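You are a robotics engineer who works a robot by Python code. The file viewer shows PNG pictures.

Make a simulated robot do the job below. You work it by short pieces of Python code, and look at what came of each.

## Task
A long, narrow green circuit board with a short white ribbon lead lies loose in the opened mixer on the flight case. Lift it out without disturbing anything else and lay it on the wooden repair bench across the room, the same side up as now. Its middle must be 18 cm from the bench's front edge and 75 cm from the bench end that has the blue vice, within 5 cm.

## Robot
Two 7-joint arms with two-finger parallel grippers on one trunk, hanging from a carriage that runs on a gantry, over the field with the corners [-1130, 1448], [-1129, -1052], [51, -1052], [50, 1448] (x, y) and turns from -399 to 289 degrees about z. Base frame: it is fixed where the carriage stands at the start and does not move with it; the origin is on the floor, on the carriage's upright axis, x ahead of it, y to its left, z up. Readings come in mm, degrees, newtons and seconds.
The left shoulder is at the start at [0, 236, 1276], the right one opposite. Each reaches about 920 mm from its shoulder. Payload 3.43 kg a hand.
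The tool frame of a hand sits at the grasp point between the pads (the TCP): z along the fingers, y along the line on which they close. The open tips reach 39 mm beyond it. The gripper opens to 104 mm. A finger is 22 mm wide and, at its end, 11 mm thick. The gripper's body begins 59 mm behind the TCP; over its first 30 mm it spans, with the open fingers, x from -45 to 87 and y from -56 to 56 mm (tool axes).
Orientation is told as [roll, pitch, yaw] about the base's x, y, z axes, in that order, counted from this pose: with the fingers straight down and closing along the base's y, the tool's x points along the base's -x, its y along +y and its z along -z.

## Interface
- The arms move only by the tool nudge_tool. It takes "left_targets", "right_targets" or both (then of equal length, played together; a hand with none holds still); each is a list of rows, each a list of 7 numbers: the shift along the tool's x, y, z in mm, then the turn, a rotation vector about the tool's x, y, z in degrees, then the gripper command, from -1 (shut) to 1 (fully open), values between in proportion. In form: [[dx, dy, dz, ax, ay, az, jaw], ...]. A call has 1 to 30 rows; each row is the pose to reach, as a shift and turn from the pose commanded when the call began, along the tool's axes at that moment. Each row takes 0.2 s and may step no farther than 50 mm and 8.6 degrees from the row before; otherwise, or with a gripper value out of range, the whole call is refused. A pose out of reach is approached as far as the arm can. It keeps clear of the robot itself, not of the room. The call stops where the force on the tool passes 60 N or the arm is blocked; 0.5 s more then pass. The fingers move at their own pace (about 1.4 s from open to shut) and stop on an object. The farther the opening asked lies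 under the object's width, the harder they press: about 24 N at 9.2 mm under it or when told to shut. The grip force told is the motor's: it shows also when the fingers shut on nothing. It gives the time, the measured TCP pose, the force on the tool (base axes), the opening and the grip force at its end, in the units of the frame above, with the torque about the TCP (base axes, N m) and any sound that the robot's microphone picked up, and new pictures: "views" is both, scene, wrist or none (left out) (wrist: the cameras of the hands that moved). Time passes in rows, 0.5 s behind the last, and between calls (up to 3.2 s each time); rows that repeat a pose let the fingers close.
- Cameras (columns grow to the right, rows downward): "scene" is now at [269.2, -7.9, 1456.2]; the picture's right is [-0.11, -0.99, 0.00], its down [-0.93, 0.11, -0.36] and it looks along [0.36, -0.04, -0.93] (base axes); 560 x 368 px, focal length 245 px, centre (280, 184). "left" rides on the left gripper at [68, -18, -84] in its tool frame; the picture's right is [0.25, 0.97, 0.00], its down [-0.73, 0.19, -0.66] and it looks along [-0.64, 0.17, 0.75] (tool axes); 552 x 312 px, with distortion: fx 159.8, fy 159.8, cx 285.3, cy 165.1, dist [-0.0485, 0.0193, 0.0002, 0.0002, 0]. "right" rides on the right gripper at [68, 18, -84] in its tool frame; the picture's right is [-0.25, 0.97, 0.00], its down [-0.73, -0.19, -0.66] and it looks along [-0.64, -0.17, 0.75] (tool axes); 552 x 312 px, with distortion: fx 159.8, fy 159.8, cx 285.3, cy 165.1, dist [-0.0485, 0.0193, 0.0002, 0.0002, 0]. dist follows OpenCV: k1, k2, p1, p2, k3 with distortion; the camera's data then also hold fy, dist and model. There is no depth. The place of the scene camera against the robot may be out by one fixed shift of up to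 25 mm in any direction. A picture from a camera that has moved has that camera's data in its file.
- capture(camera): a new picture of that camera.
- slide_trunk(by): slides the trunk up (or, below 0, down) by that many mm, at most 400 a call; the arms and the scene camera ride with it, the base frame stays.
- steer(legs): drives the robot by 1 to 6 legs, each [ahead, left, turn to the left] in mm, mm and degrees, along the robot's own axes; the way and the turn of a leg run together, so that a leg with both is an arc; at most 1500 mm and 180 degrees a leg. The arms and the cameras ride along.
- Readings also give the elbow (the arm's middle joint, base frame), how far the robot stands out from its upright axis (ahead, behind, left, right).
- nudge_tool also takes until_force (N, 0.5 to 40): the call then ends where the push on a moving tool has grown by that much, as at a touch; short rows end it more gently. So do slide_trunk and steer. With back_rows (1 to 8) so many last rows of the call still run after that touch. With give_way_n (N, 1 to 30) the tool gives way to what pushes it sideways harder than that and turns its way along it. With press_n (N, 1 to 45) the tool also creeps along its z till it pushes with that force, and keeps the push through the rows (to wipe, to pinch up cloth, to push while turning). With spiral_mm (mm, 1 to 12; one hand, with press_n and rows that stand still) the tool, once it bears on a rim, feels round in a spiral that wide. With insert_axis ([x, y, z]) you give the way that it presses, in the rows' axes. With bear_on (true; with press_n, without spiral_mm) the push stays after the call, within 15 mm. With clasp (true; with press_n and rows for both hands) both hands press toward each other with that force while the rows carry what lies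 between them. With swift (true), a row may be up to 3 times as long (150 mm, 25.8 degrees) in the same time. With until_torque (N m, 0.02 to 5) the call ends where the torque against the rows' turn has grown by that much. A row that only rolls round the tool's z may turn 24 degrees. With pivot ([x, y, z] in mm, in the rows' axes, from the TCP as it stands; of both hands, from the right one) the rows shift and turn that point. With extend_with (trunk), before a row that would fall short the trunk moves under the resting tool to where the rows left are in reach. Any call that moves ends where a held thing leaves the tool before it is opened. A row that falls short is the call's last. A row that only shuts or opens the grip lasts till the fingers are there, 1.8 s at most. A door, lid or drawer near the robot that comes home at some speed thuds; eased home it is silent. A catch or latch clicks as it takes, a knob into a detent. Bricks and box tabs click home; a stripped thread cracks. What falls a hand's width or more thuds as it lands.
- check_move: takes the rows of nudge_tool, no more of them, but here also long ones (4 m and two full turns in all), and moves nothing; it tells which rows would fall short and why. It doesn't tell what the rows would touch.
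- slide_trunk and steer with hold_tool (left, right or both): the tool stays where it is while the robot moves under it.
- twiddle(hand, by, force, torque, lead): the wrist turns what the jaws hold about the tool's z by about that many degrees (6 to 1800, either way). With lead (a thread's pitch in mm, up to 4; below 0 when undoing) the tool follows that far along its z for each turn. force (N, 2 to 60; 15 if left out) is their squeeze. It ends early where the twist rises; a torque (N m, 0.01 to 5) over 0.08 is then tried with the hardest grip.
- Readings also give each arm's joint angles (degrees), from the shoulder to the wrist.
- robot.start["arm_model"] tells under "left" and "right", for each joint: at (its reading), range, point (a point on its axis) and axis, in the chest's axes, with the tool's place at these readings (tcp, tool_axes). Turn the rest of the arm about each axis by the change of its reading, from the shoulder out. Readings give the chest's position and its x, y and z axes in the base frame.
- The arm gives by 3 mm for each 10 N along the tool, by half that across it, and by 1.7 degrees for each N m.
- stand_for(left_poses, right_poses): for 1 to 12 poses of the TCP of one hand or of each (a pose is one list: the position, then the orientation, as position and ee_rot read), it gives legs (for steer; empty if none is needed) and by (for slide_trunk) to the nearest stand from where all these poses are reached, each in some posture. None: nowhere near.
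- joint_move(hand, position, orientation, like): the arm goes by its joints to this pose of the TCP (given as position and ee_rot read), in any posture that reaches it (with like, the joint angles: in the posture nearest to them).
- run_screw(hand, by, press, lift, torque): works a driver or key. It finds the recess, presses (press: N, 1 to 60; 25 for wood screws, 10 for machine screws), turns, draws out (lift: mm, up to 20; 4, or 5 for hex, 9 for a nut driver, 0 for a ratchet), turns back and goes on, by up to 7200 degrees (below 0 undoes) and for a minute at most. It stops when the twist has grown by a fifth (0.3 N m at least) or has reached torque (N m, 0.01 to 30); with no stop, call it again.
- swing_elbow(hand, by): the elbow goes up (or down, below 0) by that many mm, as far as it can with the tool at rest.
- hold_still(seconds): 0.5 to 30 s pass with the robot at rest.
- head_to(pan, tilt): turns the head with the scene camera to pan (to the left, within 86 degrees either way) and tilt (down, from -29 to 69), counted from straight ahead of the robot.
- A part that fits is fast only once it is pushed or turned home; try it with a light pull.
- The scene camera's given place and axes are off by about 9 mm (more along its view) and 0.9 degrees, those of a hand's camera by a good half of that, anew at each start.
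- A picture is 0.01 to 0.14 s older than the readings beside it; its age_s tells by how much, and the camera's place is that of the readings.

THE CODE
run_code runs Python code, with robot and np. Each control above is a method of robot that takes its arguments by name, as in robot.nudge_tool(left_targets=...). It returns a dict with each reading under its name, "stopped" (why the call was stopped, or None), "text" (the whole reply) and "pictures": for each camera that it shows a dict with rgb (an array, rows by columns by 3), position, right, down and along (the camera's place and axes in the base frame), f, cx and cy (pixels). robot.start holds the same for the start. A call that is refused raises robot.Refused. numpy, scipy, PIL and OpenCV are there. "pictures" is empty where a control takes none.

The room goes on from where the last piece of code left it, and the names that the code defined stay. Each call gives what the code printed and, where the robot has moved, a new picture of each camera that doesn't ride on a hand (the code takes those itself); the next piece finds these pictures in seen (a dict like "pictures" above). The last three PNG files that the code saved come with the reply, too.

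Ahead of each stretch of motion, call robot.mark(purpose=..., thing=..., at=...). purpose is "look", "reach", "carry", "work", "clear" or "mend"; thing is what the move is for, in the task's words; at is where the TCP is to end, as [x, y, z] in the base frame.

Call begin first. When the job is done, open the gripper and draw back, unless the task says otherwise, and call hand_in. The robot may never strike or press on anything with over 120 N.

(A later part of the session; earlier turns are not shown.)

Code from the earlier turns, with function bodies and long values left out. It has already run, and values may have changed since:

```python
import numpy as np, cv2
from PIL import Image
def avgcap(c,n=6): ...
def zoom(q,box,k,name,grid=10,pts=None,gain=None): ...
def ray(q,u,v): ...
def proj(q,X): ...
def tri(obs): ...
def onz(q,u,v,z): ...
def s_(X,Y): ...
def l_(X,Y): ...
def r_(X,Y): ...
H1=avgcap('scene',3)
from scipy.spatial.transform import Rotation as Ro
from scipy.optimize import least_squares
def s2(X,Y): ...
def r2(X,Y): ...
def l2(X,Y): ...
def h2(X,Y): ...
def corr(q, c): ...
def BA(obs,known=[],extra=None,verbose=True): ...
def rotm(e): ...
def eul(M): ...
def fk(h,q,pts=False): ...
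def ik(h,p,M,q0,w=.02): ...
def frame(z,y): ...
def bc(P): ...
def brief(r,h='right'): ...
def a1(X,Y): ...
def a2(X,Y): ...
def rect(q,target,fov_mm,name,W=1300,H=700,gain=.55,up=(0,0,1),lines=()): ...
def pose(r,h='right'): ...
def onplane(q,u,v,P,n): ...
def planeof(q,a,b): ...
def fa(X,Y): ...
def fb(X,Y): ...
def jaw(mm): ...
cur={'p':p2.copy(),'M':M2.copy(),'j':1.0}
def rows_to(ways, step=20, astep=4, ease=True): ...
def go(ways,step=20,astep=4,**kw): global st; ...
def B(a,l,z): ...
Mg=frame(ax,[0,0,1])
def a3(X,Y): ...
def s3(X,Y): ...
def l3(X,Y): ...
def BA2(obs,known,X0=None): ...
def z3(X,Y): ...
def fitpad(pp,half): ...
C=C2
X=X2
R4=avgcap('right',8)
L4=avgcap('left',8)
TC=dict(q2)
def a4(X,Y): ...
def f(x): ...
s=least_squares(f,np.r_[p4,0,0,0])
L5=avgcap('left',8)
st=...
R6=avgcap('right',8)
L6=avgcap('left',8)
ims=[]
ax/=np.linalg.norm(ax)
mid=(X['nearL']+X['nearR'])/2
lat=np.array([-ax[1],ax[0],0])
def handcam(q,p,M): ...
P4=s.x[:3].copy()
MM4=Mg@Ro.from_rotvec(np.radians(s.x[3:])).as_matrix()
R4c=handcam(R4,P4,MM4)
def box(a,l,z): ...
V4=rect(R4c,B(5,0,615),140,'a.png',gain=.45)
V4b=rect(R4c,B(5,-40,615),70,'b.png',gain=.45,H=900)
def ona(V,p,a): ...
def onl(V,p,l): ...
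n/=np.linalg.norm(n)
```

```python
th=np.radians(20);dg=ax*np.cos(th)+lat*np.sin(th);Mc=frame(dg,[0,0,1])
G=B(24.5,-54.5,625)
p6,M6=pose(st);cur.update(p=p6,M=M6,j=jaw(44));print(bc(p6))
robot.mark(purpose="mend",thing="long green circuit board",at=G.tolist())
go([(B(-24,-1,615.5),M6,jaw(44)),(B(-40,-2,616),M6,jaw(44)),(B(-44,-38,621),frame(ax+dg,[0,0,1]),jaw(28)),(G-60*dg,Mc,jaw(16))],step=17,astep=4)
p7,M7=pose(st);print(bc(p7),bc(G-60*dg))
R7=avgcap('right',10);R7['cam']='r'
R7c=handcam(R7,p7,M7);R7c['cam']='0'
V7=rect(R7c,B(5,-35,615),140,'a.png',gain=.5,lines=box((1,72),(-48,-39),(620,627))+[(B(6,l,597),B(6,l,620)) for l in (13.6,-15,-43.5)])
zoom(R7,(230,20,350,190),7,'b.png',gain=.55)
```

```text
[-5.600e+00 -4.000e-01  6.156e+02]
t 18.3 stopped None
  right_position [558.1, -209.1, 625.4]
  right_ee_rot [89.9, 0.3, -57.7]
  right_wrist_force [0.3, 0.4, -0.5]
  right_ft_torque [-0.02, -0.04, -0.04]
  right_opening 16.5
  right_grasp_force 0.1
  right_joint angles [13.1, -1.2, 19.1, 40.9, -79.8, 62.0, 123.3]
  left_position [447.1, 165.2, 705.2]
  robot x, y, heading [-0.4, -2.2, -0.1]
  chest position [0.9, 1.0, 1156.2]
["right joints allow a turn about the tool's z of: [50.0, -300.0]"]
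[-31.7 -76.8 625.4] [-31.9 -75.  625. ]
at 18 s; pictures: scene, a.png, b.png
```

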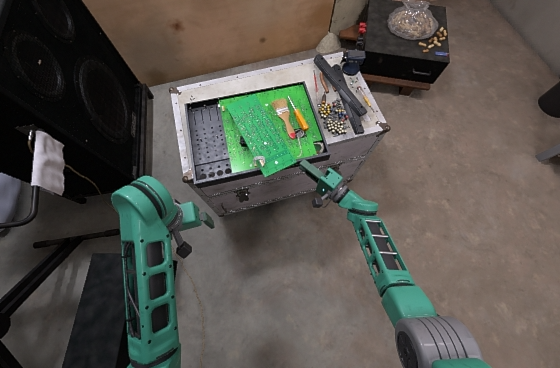

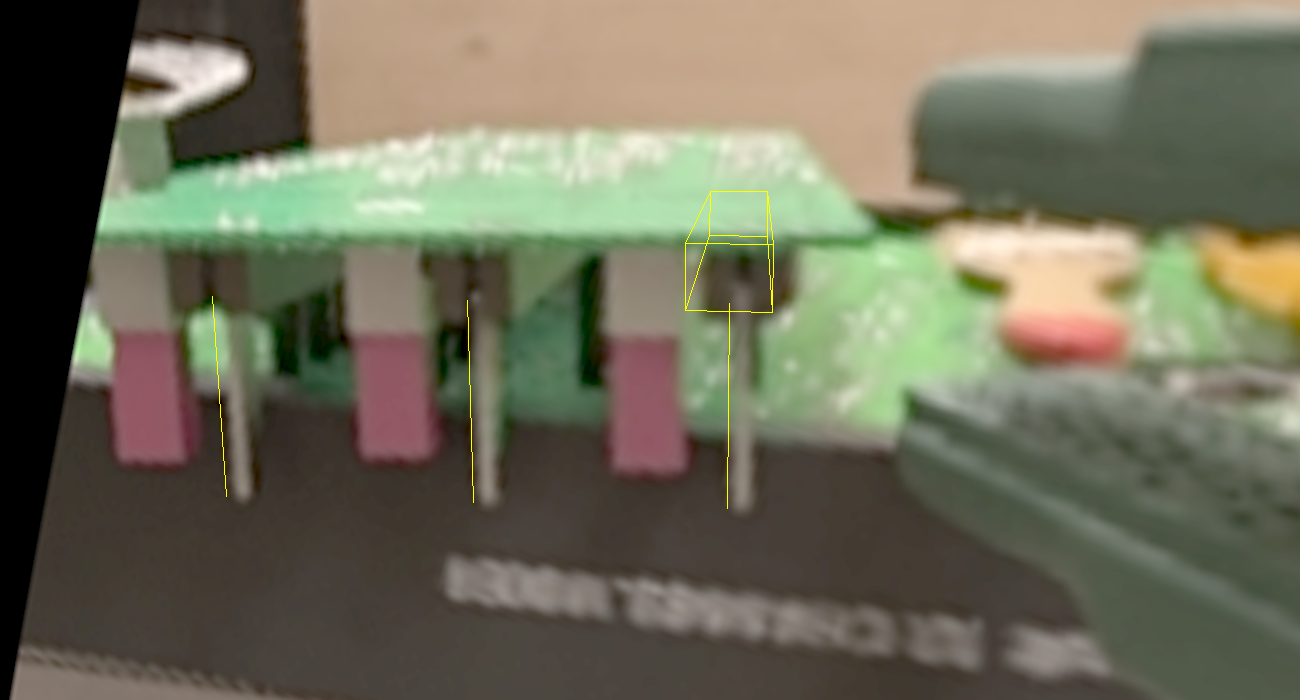

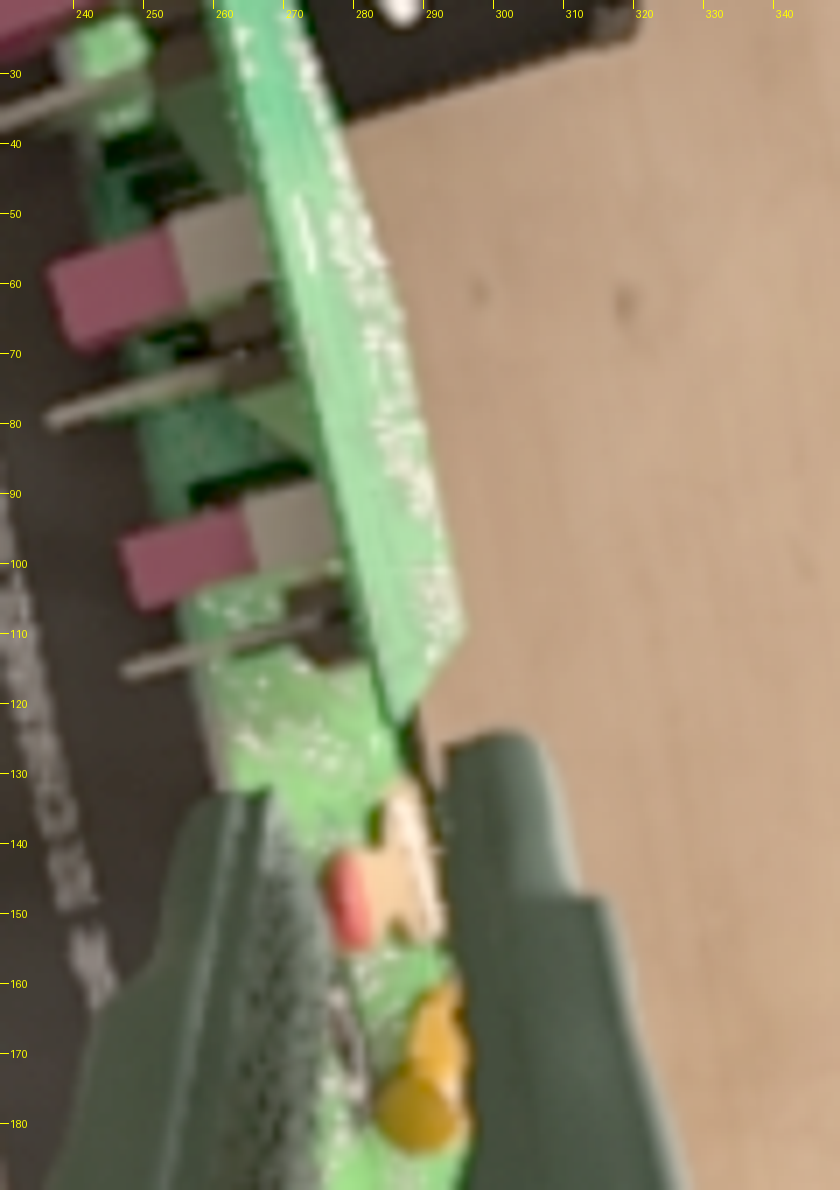

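```python
def b7(X,Y): return (230+X/7-.5,20+Y/7-.5)
def v2px(V,q,p):
    o,d=ray(V,*p);return proj(q,o+d*100)
feat=[(B(6,13.6,597),v2px(V7,R7c,(241,502))),(B(6,-15,597),v2px(V7,R7c,(488,508))),(B(6,-43.5,597),v2px(V7,R7c,(742,516))),(B(0,-57,628.2),v2px(V7,R7c,(878,233))),(X['farR'],v2px(V7,R7c,(793,130))),(B(1,-48,620),v2px(V7,R7c,(793,319))),(B(1,-39,620),v2px(V7,R7c,(702,319)))]
def pnp(feat,p,M):
    def f(x):
        Mx=M@Ro.from_rotvec(np.radians(x[3:])).as_matrix()
        return np.concatenate([(proj(TC,Mx.T@(P-x[:3]))-uv)/.5 for P,uv in feat]+[x[3:]/.3,(x[:3]-p)/2])
    s=least_squares(f,np.r_[p,0,0,0]);print(bc(s.x[:3]),s.x[3:].round(2),s.fun.round(1));return s.x[:3],M@Ro.from_rotvec(np.radians(s.x[3:])).as_matrix()
P7,MM7=pnp(feat,p7,M7)
ex=np.array([1.,0,0])
for nm,p in [('up tip',(444,747)),('low tip',(272,790)),('low out',(205,805)),('low out2',(155,950)),('low thick',(100,1020)),('up back',(470,1150)),('low back',(205,1150))]:
    print(nm,onplane(TC,*b7(*p),ex*10.3,ex).round(1))
for nm,P in [('lever far corner',B(11,-44.1,610)),('housing',B(12,-48,620)),('housing far',B(45,-48,620.3)),('top',B(0,-57,628.3)),('rim',B(15,-60,601.8))]: print(nm,(MM7.T@(P-P7)).round(1))
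```

```text
[-31.6 -75.1 625.7] [-0.19 -0.03  0.03] [-0.1 -0.1 -0.   0.1  0.5  0.1 -1.4  1.2  0.4  0.1  0.2 -1.1  0.7 -0.3
 -0.6 -0.1  0.1 -0.1  0.8  0.2]
up tip [10.3  8.9 21.5]
low tip [10.3 -9.4 20.6]
low out [ 10.3 -16.7  20.6]
low out2 [ 10.3 -18.1  -4.1]
low thick [ 10.3 -21.5 -12.5]
up back [ 10.3   8.6 -33.7]
low back [ 10.3 -10.  -29.6]
lever far corner [ 14.5 -15.9  50.6]
housing [10.5 -5.9 50.2]
housing far [-0.8 -5.6 81.2]
top [ 6.2  2.5 35.9]
rim [ -1.9 -24.   48.9]
at 18 s; pictures: none, as the robot has not moved
```

```python
robot.mark(purpose="reach",thing="long green circuit board",at=G.tolist())
d=MM7.T@(G+[0,0,1.0]-P7);print(d)
st=robot.nudge_tool(right_targets=[[float(v) for v in d*i/10]+[0,0,0,jaw(16)] for i in range(1,11)],until_force=3.5)
brief(st)
p8,M8=pose(st);print(bc(p8))
R8=avgcap('right',10);R8['cam']='r'
R8c=handcam(R8,p8+(P7-p7),M8);R8c['cam']='0'
V8=rect(R8c,B(10,-35,615),100,'a.png',gain=.5,lines=box((1,72),(-48,-39),(620,627))+[(B(6,l,597),B(6,l,620)) for l in (13.6,-15,-43.5)])
S8=avgcap('scene',6);S8['cam']='s'
zoom(S8,(205,75,345,205),7,'b.png')
```

```text
[ 0.15969671  0.16076511 59.75452412]
t 21.3 stopped None
  right_position [608.4, -174.4, 625.6]
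  right_ee_rot [89.9, 0.3, -57.8]
  right_wrist_force [-0.1, -0.7, -0.2]
  right_ft_torque [-0.01, 0.0, -0.02]
  right_opening 16.5
  right_grasp_force 0.1
  right_joint angles [7.2, 13.2, 12.1, 30.4, -71.3, 58.7, 117.6]
  left_position [447.2, 164.7, 705.4]
  robot x, y, heading [-0.4, -2.2, -0.1]
  chest position [1.0, 1.0, 1156.2]
["right joints allow a turn about the tool's z of: [60.0, -290.0]"]
[ 24.8 -53.6 625.6]
at 21 s; pictures: scene, a.png, b.png
```

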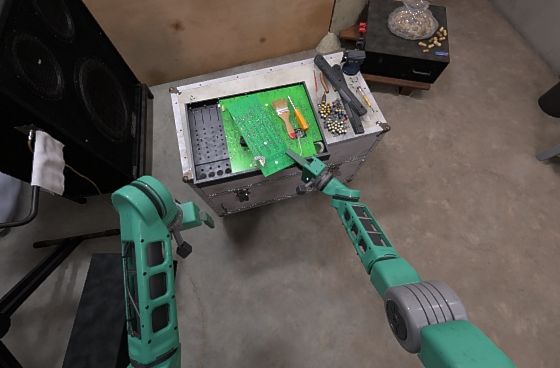

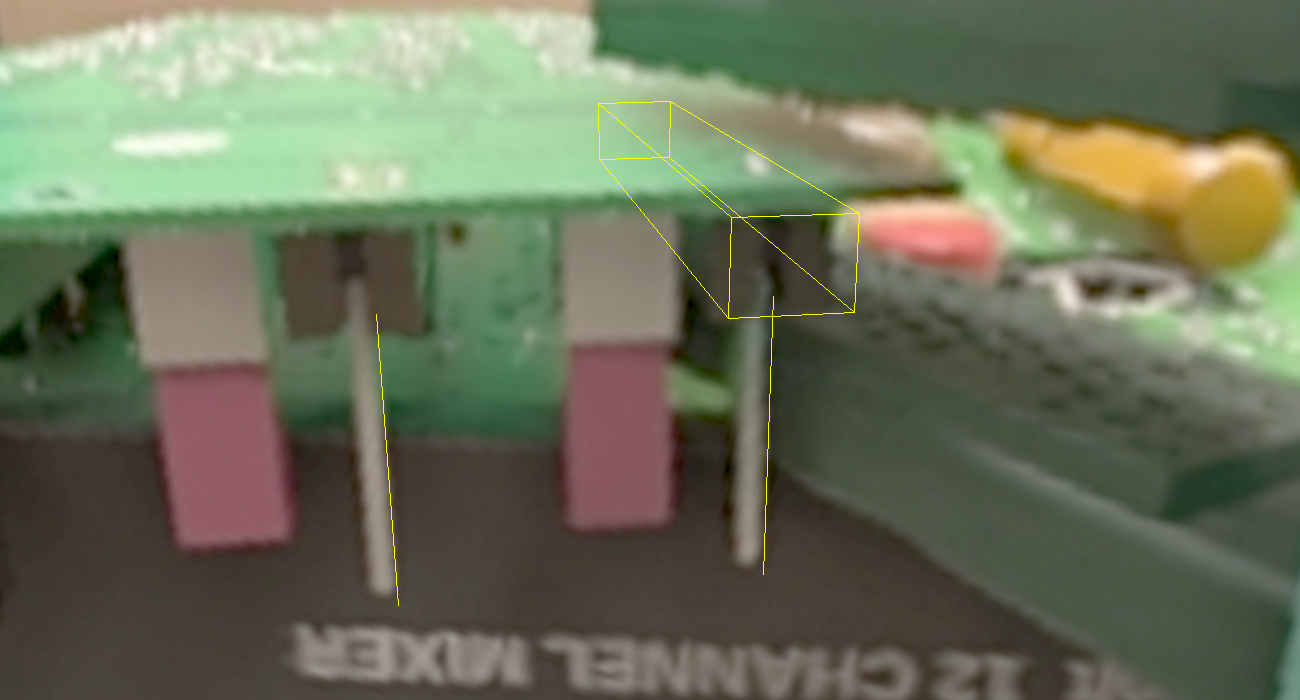

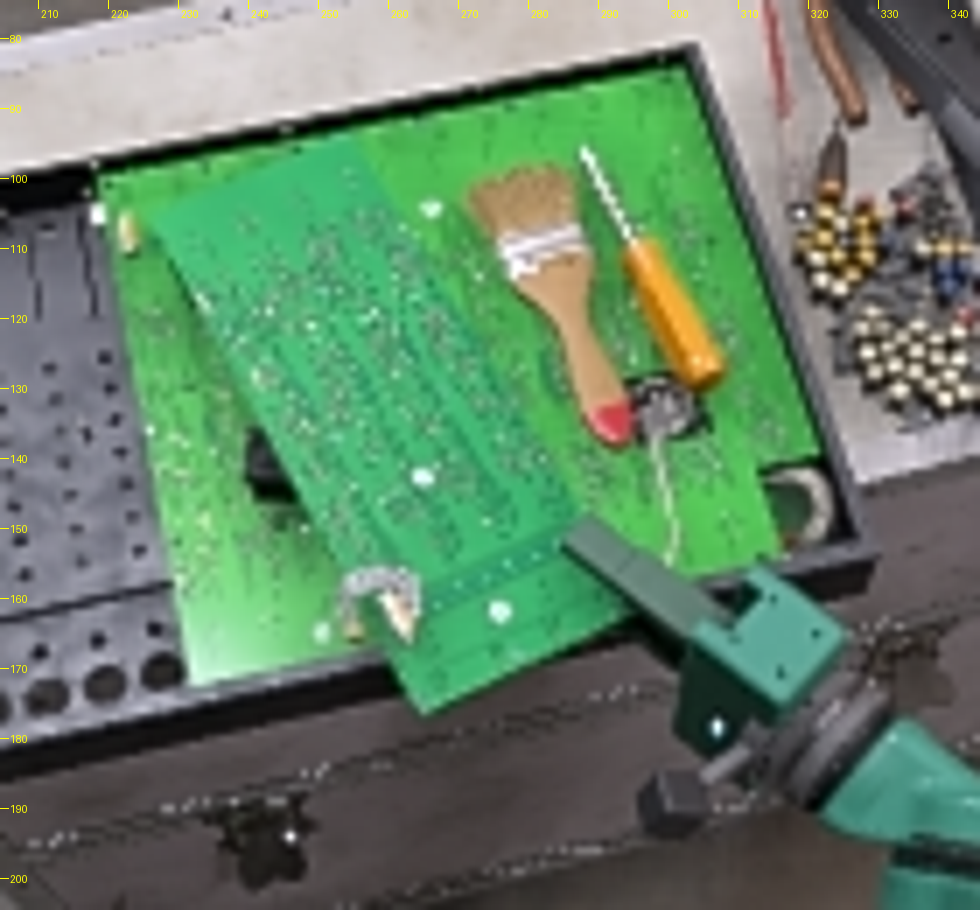

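```python
st=robot.nudge_tool(right_targets=[[0,-1,0,0,0,0,jaw(10)],[0,-1,0,0,0,0,-1]])
brief(st)
R9=avgcap('right',4)
if 4<st['right_opening']<11 and 'click' not in st['text']:
    robot.mark(purpose="carry",thing="long green circuit board",at=(G+[0,0,340]).tolist())
    st=robot.nudge_tool(right_targets=[[0,y,0,0,0,0,-1] for y in (3,8,15,23,30)])
    brief(st)
R10=avgcap('right',6)
zoom(R9,(180,0,360,220),4,'a.png',gain=.6,grid=20);zoom(R10,(180,0,360,220),4,'b.png',gain=.6,grid=20)
Image.fromarray(np.hstack([np.array(Image.open(n)) for n in('a.png','b.png')])).save('a.png')
L10=avgcap('left',6);zoom(L10,(0,80,200,230),5,'b.png',gain=.6,grid=20)
```

```text
t 22.4 stopped None
  right_position [607.3, -174.6, 625.5]
  right_ee_rot [89.7, 0.1, -57.7]
  right_wrist_force [0.0, 0.8, -0.4]
  right_ft_torque [-0.03, -0.04, 0.01]
  right_opening 9.7
  right_grasp_force 23.8
  right_joint angles [7.1, 13.3, 12.0, 30.3, -71.3, 58.6, 117.4]
  left_position [447.2, 164.7, 705.5]
  robot x, y, heading [-0.4, -2.2, -0.1]
  chest position [1.0, 1.0, 1156.2]
["right joints allow a turn about the tool's z of: [60.0, -290.0]"]
t 24.1 stopped None
  right_position [608.1, -174.7, 655.6]
  right_ee_rot [89.8, 0.1, -58.0]
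  right_wrist_force [-0.2, 0.4, -3.1]
  right_ft_torque [-0.22, 0.41, 0.02]
  right_opening 9.7
  right_grasp_force 23.6
  right_joint angles [7.1, 4.9, 19.9, 37.2, -74.7, 54.6, 125.7]
  left_position [447.1, 164.7, 705.5]
  robot x, y, heading [-0.4, -2.2, -0.1]
  chest position [0.9, 1.0, 1156.2]
["right joints allow a turn about the tool's z of: [50.0, -300.0]"]
at 24 s; pictures: scene, a.png, b.png
```

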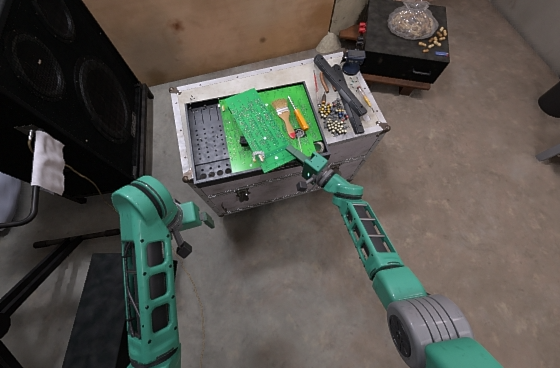

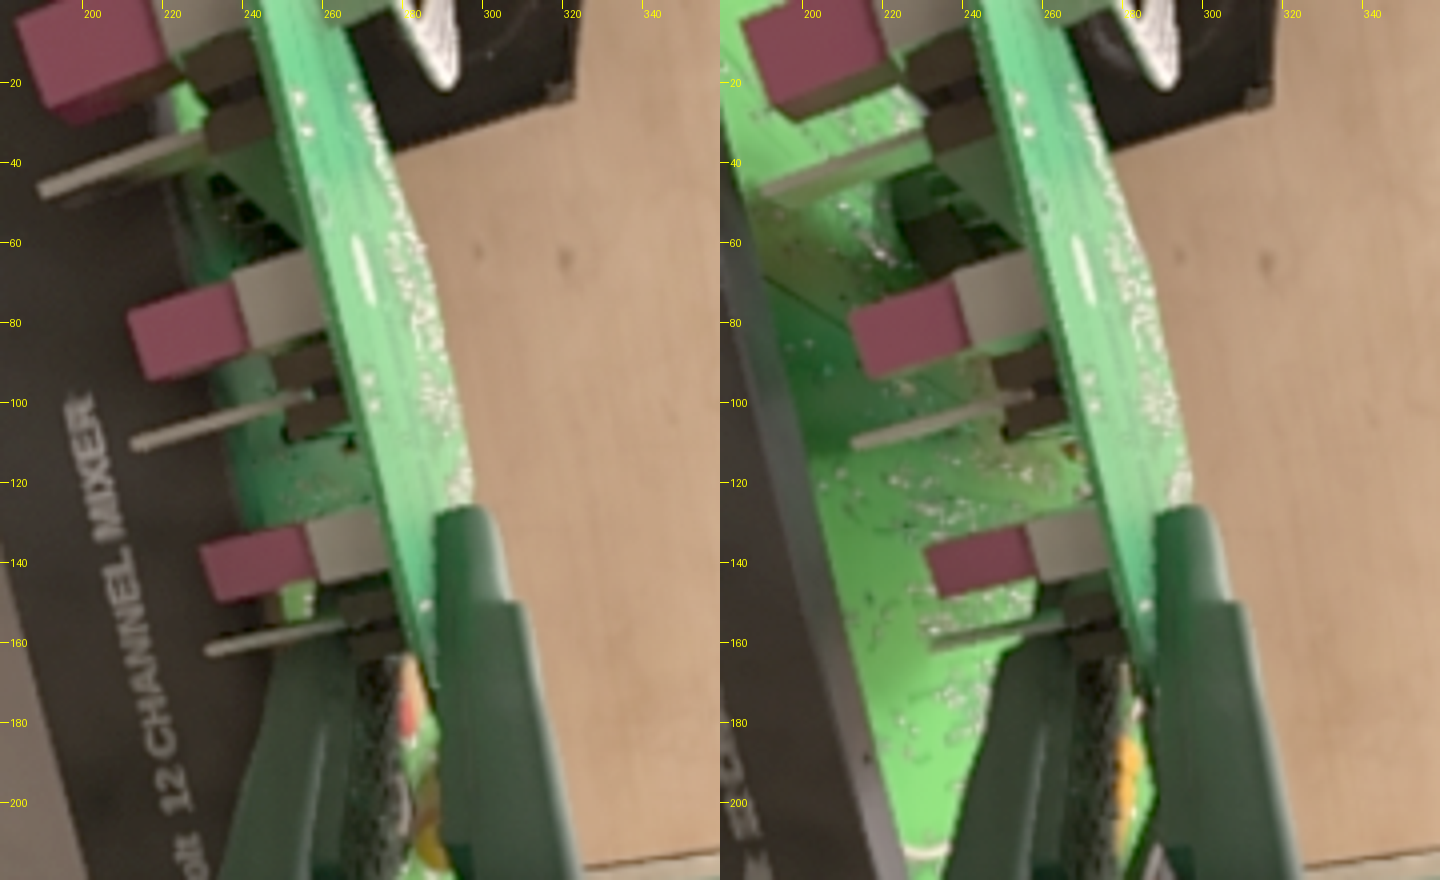

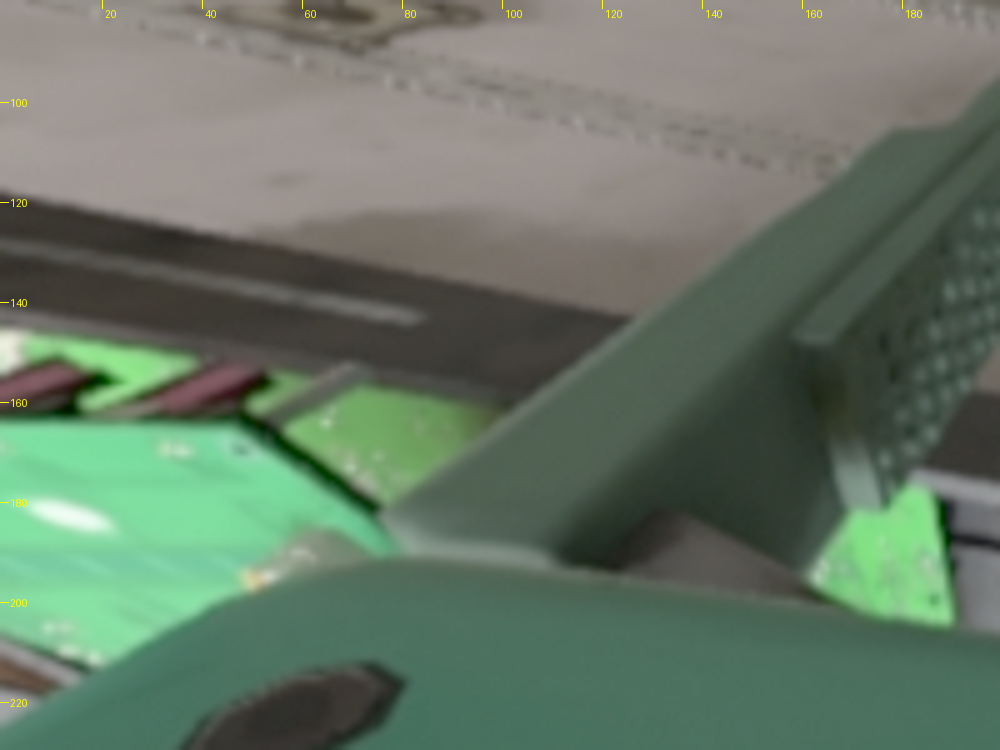

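```python
H1c=corr(H1,C['s'])
def h1(X,Y): return (230+X/5-.5,80+Y/5-.5)
fl=onz(H1c,*h1(136,695),0);fr=onz(H1c,*h1(940,724),0);print(fl,fr)
e=(fr-fl);e/=np.linalg.norm(e);nb=np.cross([0,0,1],e);print(e,nb)
for off in (0,25,50):
    A=onplane(H1c,*h1(54,243),fl-nb*off,nb);Bb=onplane(H1c,*h1(1160,262),fl-nb*off,nb);print(off,A.round(),Bb.round(),(A+e*750+nb*180).round())
p10,M10=pose(st)
cen_t=Mc.T@(B(153,0,629)-B(24.3,-54.3,624.5));print('centre in tool',cen_t)
qn=np.array(st['right_joint angles'])
for dz in (-450,-430,-350):
  for x,y,yaw in [(608,-175,32),(640,-180,22),(690,-180,15),(690,-180,22)]:
    q,er=ik('right',np.array([x,y,dz]),frame([np.cos(np.radians(yaw)),np.sin(np.radians(yaw)),0],[0,0,1]),qn);print(dz,x,y,yaw,q.round(),round(er,1))
```

```text
[ 5.18957219e+02 -1.72891475e+03  2.27373675e-13] [ -883.96586169 -1743.25472855     0.        ]
[-9.99947765e-01 -1.02209669e-02 -1.62062911e-16] [ 0.01022097 -0.99994776  0.        ]
0 [  584. -1728.   851.] [ -901. -1743.   854.] [ -164. -1916.   851.]
25 [  578. -1703.   861.] [ -884. -1718.   864.] [ -170. -1891.   861.]
50 [  572. -1678.   871.] [ -867. -1693.   874.] [ -176. -1866.   871.]
centre in tool [  7.00731686   4.5        139.51013408]
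-450 608 -175 32 [  7.  -6.  30.  47. -81.  50. 138.] 0.0
-450 640 -180 22 [  3.  -2.  27.  46. -64.  36. 132.] 0.0
-450 690 -180 15 [ -0.  11.  19.  39. -44.  30. 116.] 0.0
-450 690 -180 22 [  3.  14.  19.  35. -60.  38. 126.] 0.0
-430 608 -175 32 [  7.  -9.  34.  49. -84.  49. 143.] 0.0
-430 640 -180 22 [  3.  -5.  31.  48. -68.  34. 137.] 0.0
-430 690 -180 15 [ -0.   8.  22.  43. -48.  26. 123.] 0.0
-430 690 -180 22 [  3.   9.  24.  38. -64.  36. 132.] 0.0
-350 608 -175 32 [  7. -18.  46.  57. -96.  46. 160.] 0.0
-350 640 -180 22 [  3. -17.  49.  51. -84.  30. 158.] 0.0
-350 690 -180 15 [ -0.  -5.  44.  45. -69.  19. 149.] 0.0
-350 690 -180 22 [  3.  -3.  44.  41. -81.  30. 154.] 0.0
at 24 s; pictures: none, as the robot has not moved
```

```python
robot.mark(purpose="carry",thing="long green circuit board",at=[-205,-1745,900])
st=robot.nudge_tool(right_targets=[[0,y,0,0,0,0,-1] for y in (10,28,52,78,104,130,152,165,170)])
brief(st)
assert st['stopped'] is None and st['right_opening']>8
st=robot.slide_trunk(by=170);brief(st)
assert st['stopped'] is None and st['right_opening']>8
S11=avgcap('scene',4);S11['cam']='s'
zoom(S11,(170,30,400,230),5,'a.png')
st=robot.steer(legs=[[137,-177,-90],[838,0,0]]);brief(st)
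st=robot.head_to(pan=0,tilt=50)
S12=avgcap('scene',8);S12['cam']='s';S12['heading']=st['robot x, y, heading'][2]
zoom(S12,(0,0,560,368),2,'b.png',grid=50)
R12=avgcap('right',6);R12['cam']='r'
zoom(R12,(0,0,552,312),2,'c.png',grid=50)
```

```text
t 27.0 stopped None
  right_position [610.9, -175.4, 825.8]
  right_ee_rot [89.8, 0.2, -57.9]
  right_wrist_force [-0.3, 0.2, -2.8]
  right_ft_torque [-0.23, 0.41, 0.02]
  right_opening 9.7
  right_grasp_force 23.9
  right_joint angles [7.1, -20.1, 49.8, 57.3, -98.5, 45.7, 163.6]
  left_position [447.0, 164.7, 705.4]
  robot x, y, heading [-0.4, -2.2, -0.1]
  chest position [0.8, 1.0, 1156.2]
["right joints allow a turn about the tool's z of: [30.0, -340.0]"]
t 29.5 stopped None
  right_position [609.8, -176.3, 994.6]
  right_ee_rot [89.8, 0.2, -57.9]
  right_wrist_force [-0.7, 0.0, -2.3]
  right_ft_torque [-0.25, 0.39, -0.02]
  right_opening 9.7
  right_grasp_force 24.0
  right_joint angles [7.1, -19.8, 48.7, 58.3, -98.8, 45.7, 164.1]
  left_position [446.2, 164.4, 875.2]
  robot x, y, heading [-0.4, -2.2, -0.1]
  chest position [-0.4, -0.4, 1325.1]
t 37.9 stopped None
  right_position [-212.3, -1631.2, 994.2]
  right_ee_rot [89.5, 0.3, -148.3]
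  right_wrist_force [0.5, 0.9, -2.0]
  right_ft_torque [0.38, 0.23, 0.02]
  right_opening 9.7
  right_grasp_force 23.9
  right_joint angles [7.1, -19.8, 49.1, 58.1, -99.4, 45.8, 164.7]
  left_position [128.9, -1472.5, 876.0]
  robot x, y, heading [-29.4, -1023.8, -90.4]
  chest position [-31.2, -1023.9, 1325.3]
['cut short: leg 1']
at 39 s; pictures: scene, a.png, b.png, c.png
```

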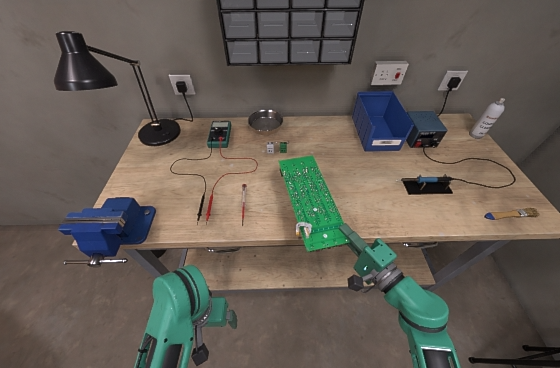

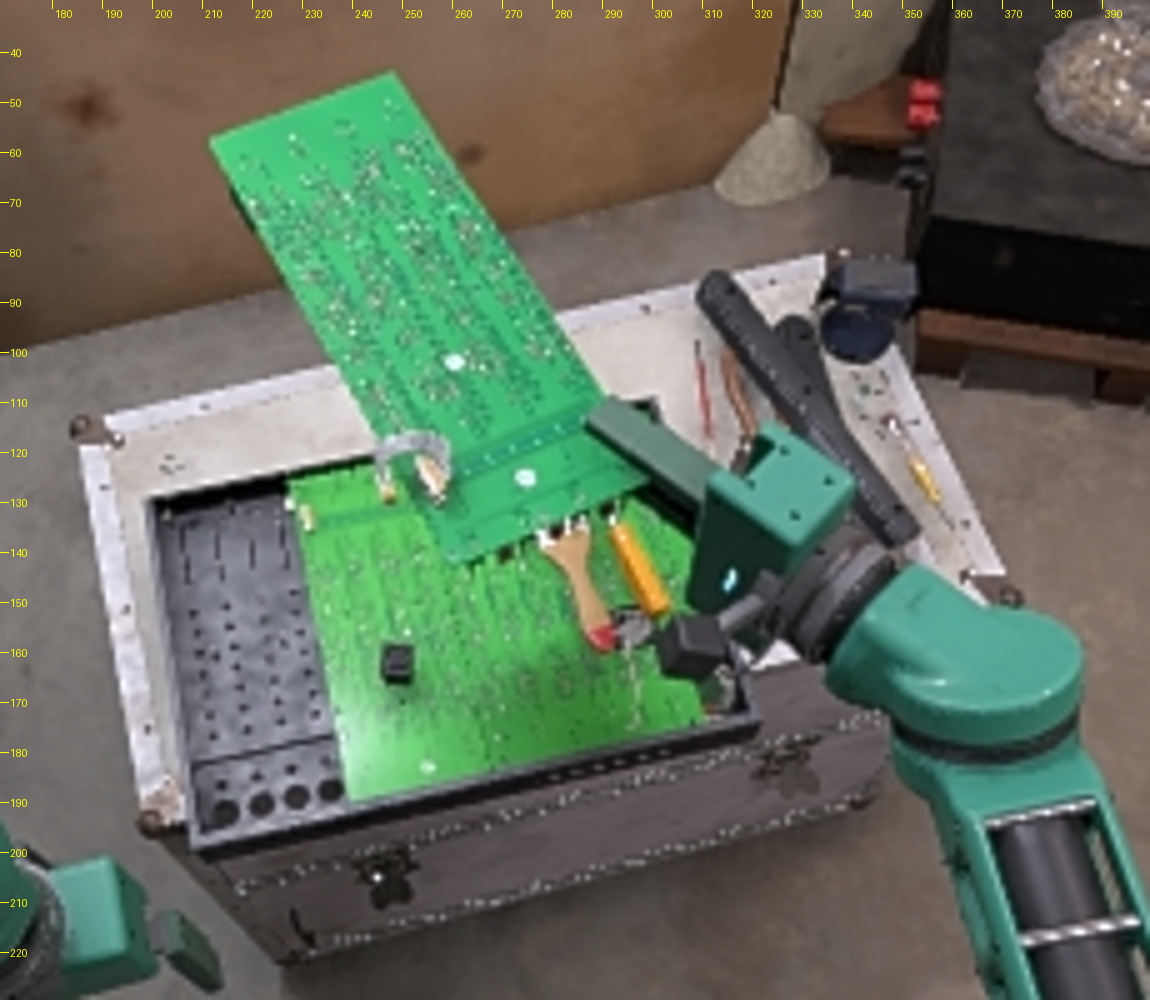

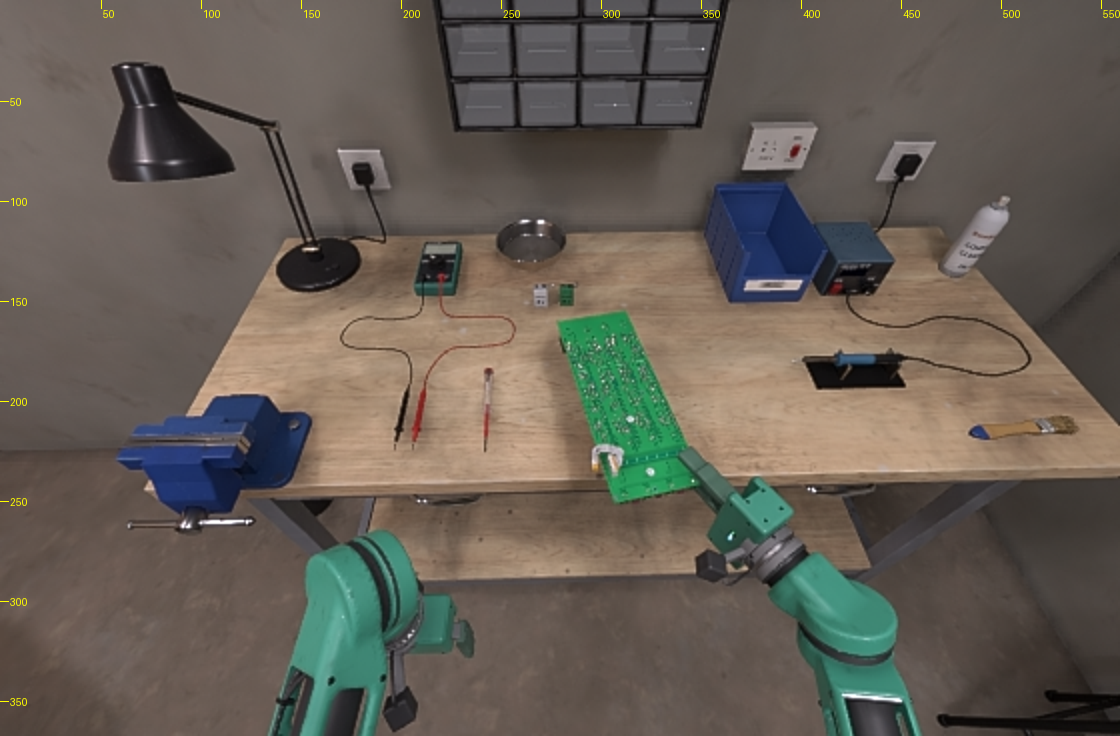

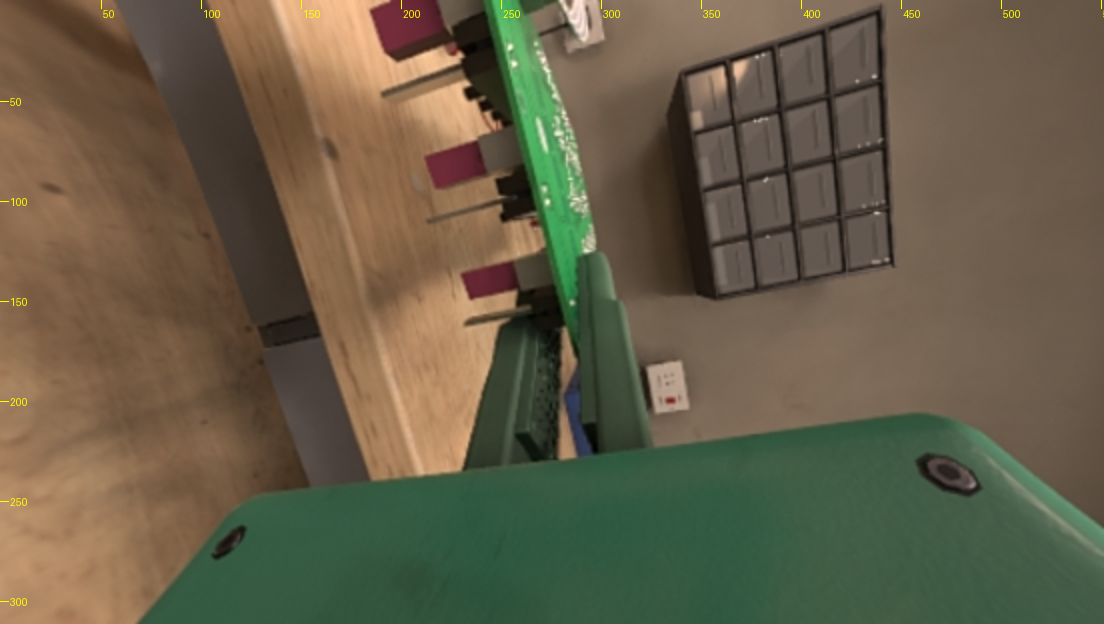

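```python
p12,M12=pose(st)
G0=B(24.3,-54.3,624.5)
corn_t={k:Mc.T@(X[k]-G0) for k in ['nearL','nearR','farL','farR','dot1','dot2']}
S12c=corr(S12,C['s'])
S12b=corr(dict(S12,heading=0),C['s'])
zoom(S12,(260,140,390,270),8,'a.png',pts=[proj(S12c,p12+M12@v) for v in corn_t.values()])
print([proj(S12b,p12+M12@v).round(1) for v in corn_t.values()])
zoom(S12,(50,100,300,280),5,'b.png',gain=.8)
L12=avgcap('left',6);L12['cam']='l'
zoom(L12,(0,0,552,312),2,'c.png',grid=50,gain=.7)
```

```text
[array([308. , 252.5]), array([353.7, 242.1]), array([279. , 160.9]), array([314.4, 155.5]), array([326.4, 236.4]), array([316.3, 210. ])]
at 39 s; pictures: a.png, b.png, c.png
```

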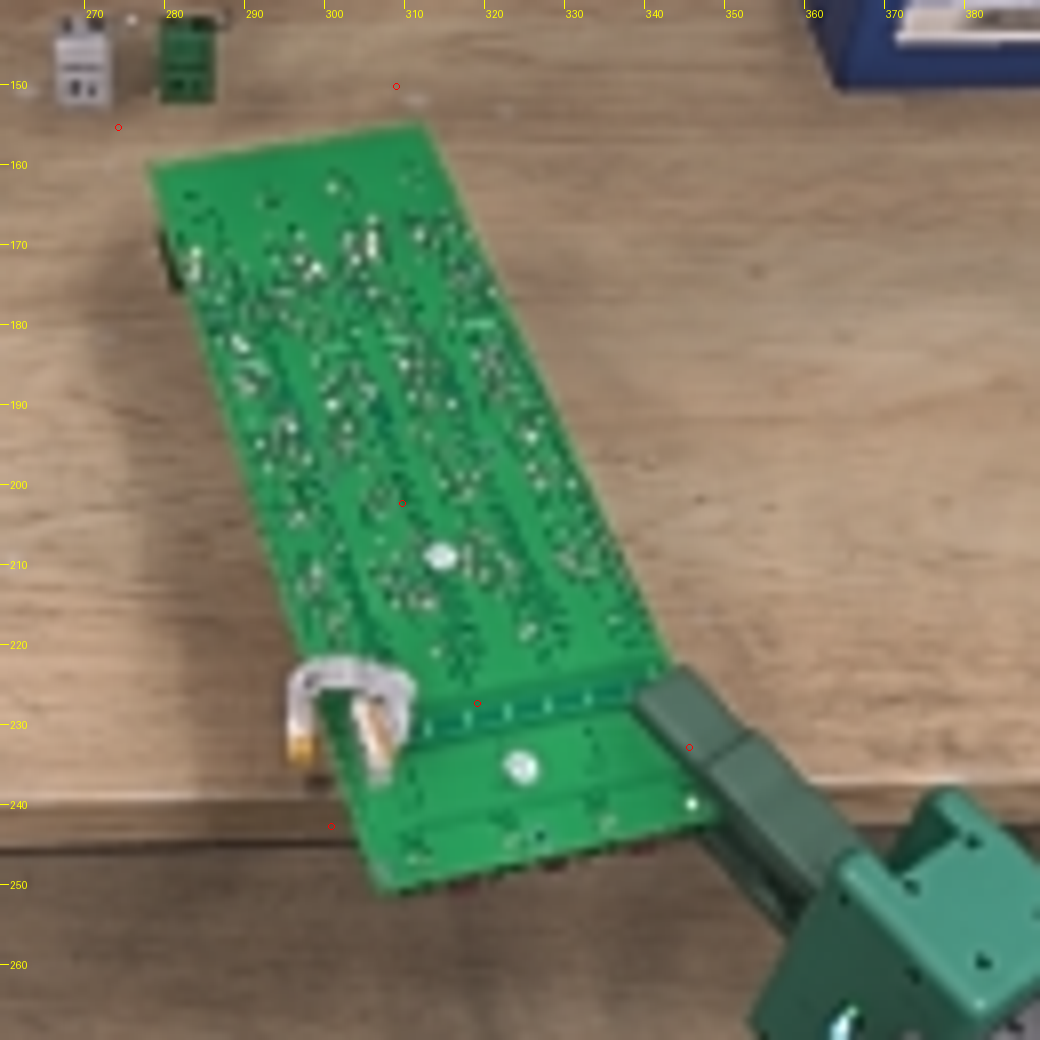

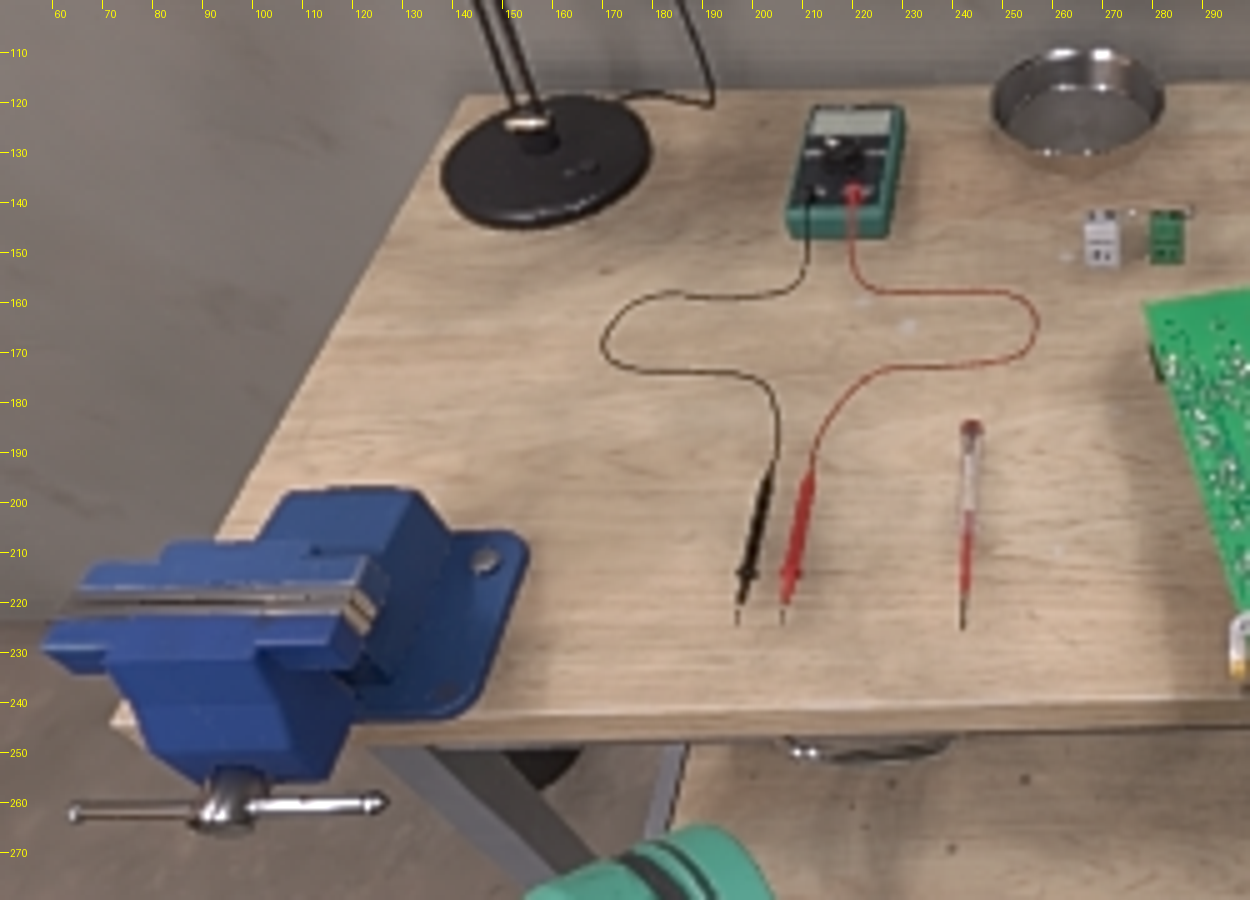

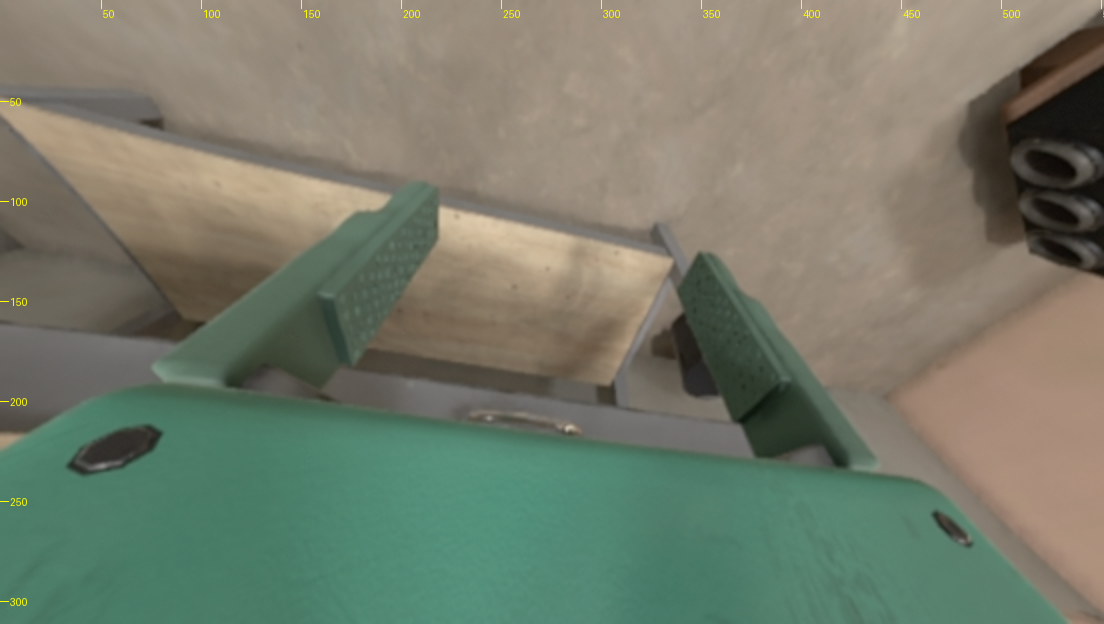

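```python
def za(X,Y): return (260+X/8-.5,140+Y/8-.5)
def zb_(X,Y): return (50+X/5-.5,100+Y/5-.5)
bp={'nearL':za(383,895),'farL':za(146,163),'farR':za(427,120),'dot1':za(521,768),'dot2':za(441,556)}
def f(x):
    q=corr(S12b,x);return np.concatenate([(proj(q,p12+M12@corn_t[k])-uv)/.6 for k,uv in bp.items()]+[x/[2,2,2,.2,.2,.2]])
s=least_squares(f,np.zeros(6));print(s.x.round(2),s.fun.round(1));S12d=corr(S12b,s.x)
for nm,a,b in [('FL',zb_(109,722),h1(54,243)),('BL',zb_(465,96),h1(121,108)),('BR',(469.5,113.3),h1(995,115)),('tester',zb_(962,630),h1(423,231)),('green',zb_(1167,265),h1(496,158)),('bin',za(838,92),h1(704,159)),('meter',zb_(838,240),h1(330,147))]:
    print(nm,tri([(S12d,)+a,(H1c,)+b]))
R12c=handcam(R12,p12,M12)
zoom(R12,(90,0,250,245),4,'a.png',grid=20)
zoom(S12,(380,200,560,260),7,'b.png')
```

```text
[ 1.23  0.91 -0.17 -0.13  0.19  0.05] [-1.2  0.1  0.1  0.3  0.4  0.3  0.8 -0.2  0.6  0.   0.6  0.5 -0.1 -0.6
  1.   0.2]
FL (array([  571.1, -1683.8,   866.3]), [array([-1.4, -0.5]), array([0.4, 0.4])])
BL (array([  576.3, -2311.3,   859.4]), [array([-0.9, -0.7]), array([0.3, 0.4])])
BR (array([ -898.3, -2265. ,   893.8]), [array([-1.6,  0.7]), array([ 0.7, -0.5])])
tester (array([   72.3, -1728.6,   878.2]), [array([-1.6, -0.5]), array([0.7, 0.3])])
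green (array([  -60.7, -2060.8,   868.6]), [array([-1.6, -0.4]), array([0.8, 0.2])])
bin (array([ -376.9, -2046.7,   881. ]), [array([-1.9,  0.2]), array([ 0.9, -0.2])])
meter (array([  202.6, -2097.3,   867.8]), [array([-1.2, -0.6]), array([0.5, 0.4])])
at 39 s; pictures: a.png, b.png
```

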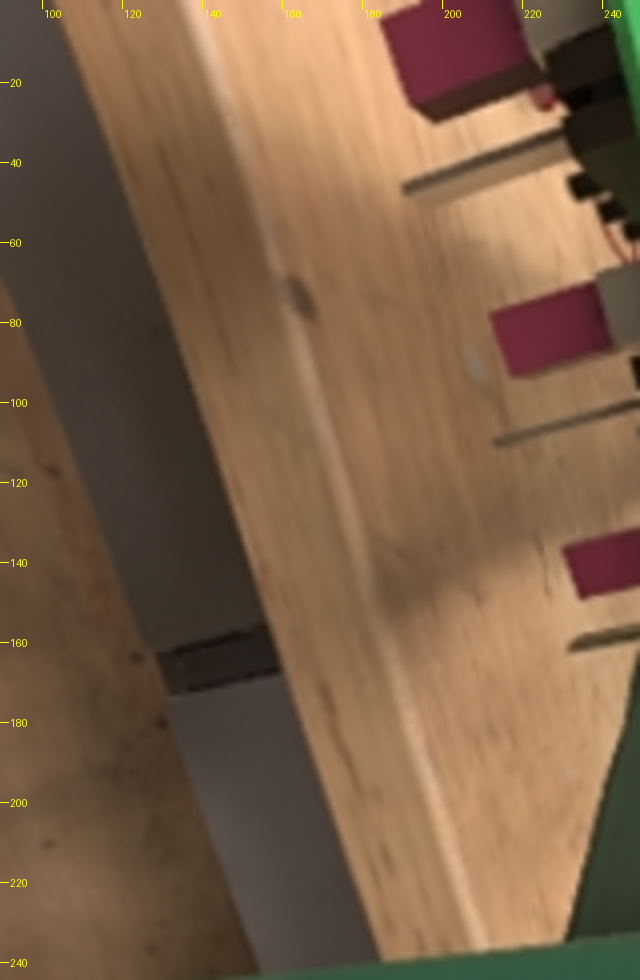

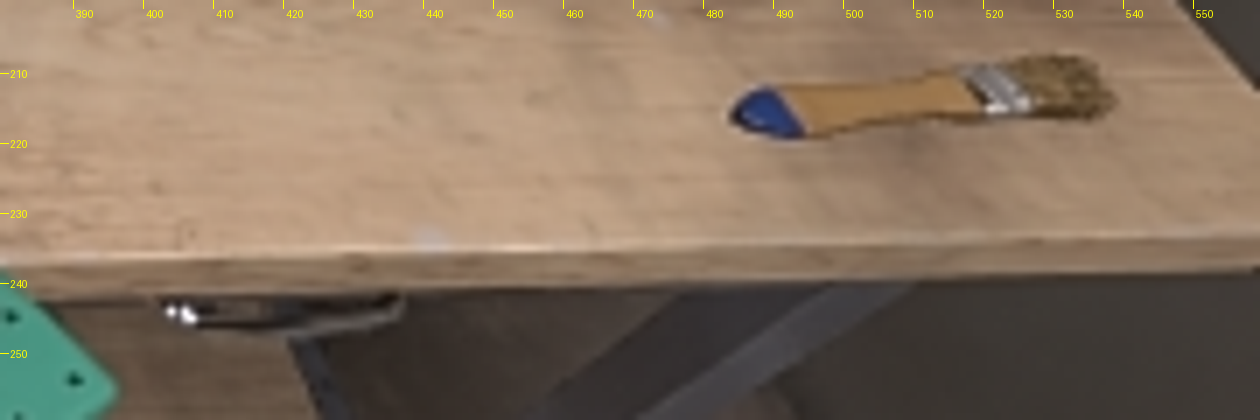

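```python
def zr(X,Y): return (90+X/4-.5,Y/4-.5)
print('knot',tri([(S12d,)+za(315,781),(R12c,)+zr(298,297)]))
print('spot',tri([(S12d,)+zb_(1060,551),(R12c,)+zr(475,363)]))
o,n=planeof(S12d,zb_(109,722),(380+1200/7-.5,200+235/7-.5))
E=[onplane(R12c,*zr(*p),o,n) for p in [(187,10),(480,945)]];print(E)
o,n=planeof(S12d,zb_(370,746),(380+1200/7-.5,200+272/7-.5))
print([onplane(R12c,*zr(*p),o,n) for p in [(55,10),(382,955)]])
for zt_ in (860,865,870):
    FL=onz(S12d,*zb_(109,722),zt_);FR=onz(S12d,380+1200/7-.5,200+235/7-.5,zt_);BL=onz(S12d,*zb_(465,96),zt_);BR=onz(S12d,469.5,113.3,zt_);ML=onz(S12d,*zb_(214,538),zt_)
    e=(FR-FL)/np.linalg.norm(FR-FL);nb=np.cross([0,0,1],e)
    print(zt_,FL.round(),FR.round(),ML.round(),BL.round(),BR.round(),onz(S12d,556,209,zt_).round(),(FL+750*e+180*nb).round(),e.round(3))
```

```text
knot (array([ -104.5, -1686.2,   877.2]), [array([ 0.2, -0.4]), array([-1.4, -0.9])])
spot (array([  -17.1, -1863. ,   800.5]), [array([ 9. , -6.5]), array([-14.2, -16.9])])
[array([  -46.58404189, -1678.10003163,   879.84347826]), array([ -285.83051502, -1677.21405337,   883.8461802 ])]
[array([  -43.81456017, -1672.91811025,   853.0632982 ]), array([ -283.55240682, -1673.3711809 ,   855.16440799])]
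860 [  572. -1685.   860.] [ -881. -1692.   860.] [  571. -1817.   860.] [  570. -2305.   860.] [ -954. -2319.   860.] [ -962. -1779.   860.] [ -177. -1869.   860.] [-1.    -0.005  0.   ]
865 [  567. -1683.   865.] [ -875. -1690.   865.] [  567. -1813.   865.] [  565. -2298.   865.] [ -947. -2312.   865.] [ -955. -1776.   865.] [ -182. -1866.   865.] [-1.    -0.005  0.   ]
870 [  563. -1680.   870.] [ -868. -1687.   870.] [  562. -1810.   870.] [  561. -2291.   870.] [ -941. -2305.   870.] [ -948. -1773.   870.] [ -186. -1864.   870.] [-1.    -0.005  0.   ]
at 39 s; pictures: none, as the robot has not moved
```

```python
yaw=np.radians(-77.8);Mp=frame([np.cos(yaw),np.sin(yaw),0],[0,0,1])
tgt=np.array([-193,-1853,0.])-Mp@cen_t;tgt[2]=917;print(tgt)
cur.update(p=p12,M=M12,j=-1.)
ways=[(p12+(tgt+[0,0,24]-p12)*.08,M12,-1.),(tgt+[0,0,30],Mp,-1.),(tgt+[0,0,22],Mp,-1.)]
print(robot.check_move(right_targets=rows_to(ways+[(tgt-[0,0,20],Mp,-1.)],16,3))['text'])
robot.mark(purpose="carry",thing="long green circuit board",at=tgt.tolist())
go(ways,step=16,astep=3)
p13,M13=pose(st)
R13=avgcap('right',8);R13['cam']='r';S13=avgcap('scene',6);S13['cam']='s'
R13c=handcam(R13,p13,M13);R13c['cam']='0'
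zoom(R13,(0,0,340,260),4,'a.png',grid=20)
zoom(S13,(260,120,390,270),7,'b.png')
```

```text
[ -229.33101357 -1718.12139735   917.        ]
every row is in reach
t 42.3 stopped None
  right_position [-229.8, -1717.8, 939.2]
  right_ee_rot [90.2, 0.2, -167.9]
  right_wrist_force [-0.5, -0.2, -1.7]
  right_ft_torque [0.45, 0.11, -0.03]
  right_opening 9.7
  right_grasp_force 23.6
  right_joint angles [0.3, 3.9, 24.7, 51.6, -57.8, 18.9, 137.4]
  left_position [129.5, -1473.8, 875.6]
  robot x, y, heading [-29.4, -1024.2, -90.4]
  chest position [-31.0, -1025.2, 1325.4]
["right joints allow a turn about the tool's z of: [60.0, -320.0]"]
at 42 s; pictures: scene, a.png, b.png
```

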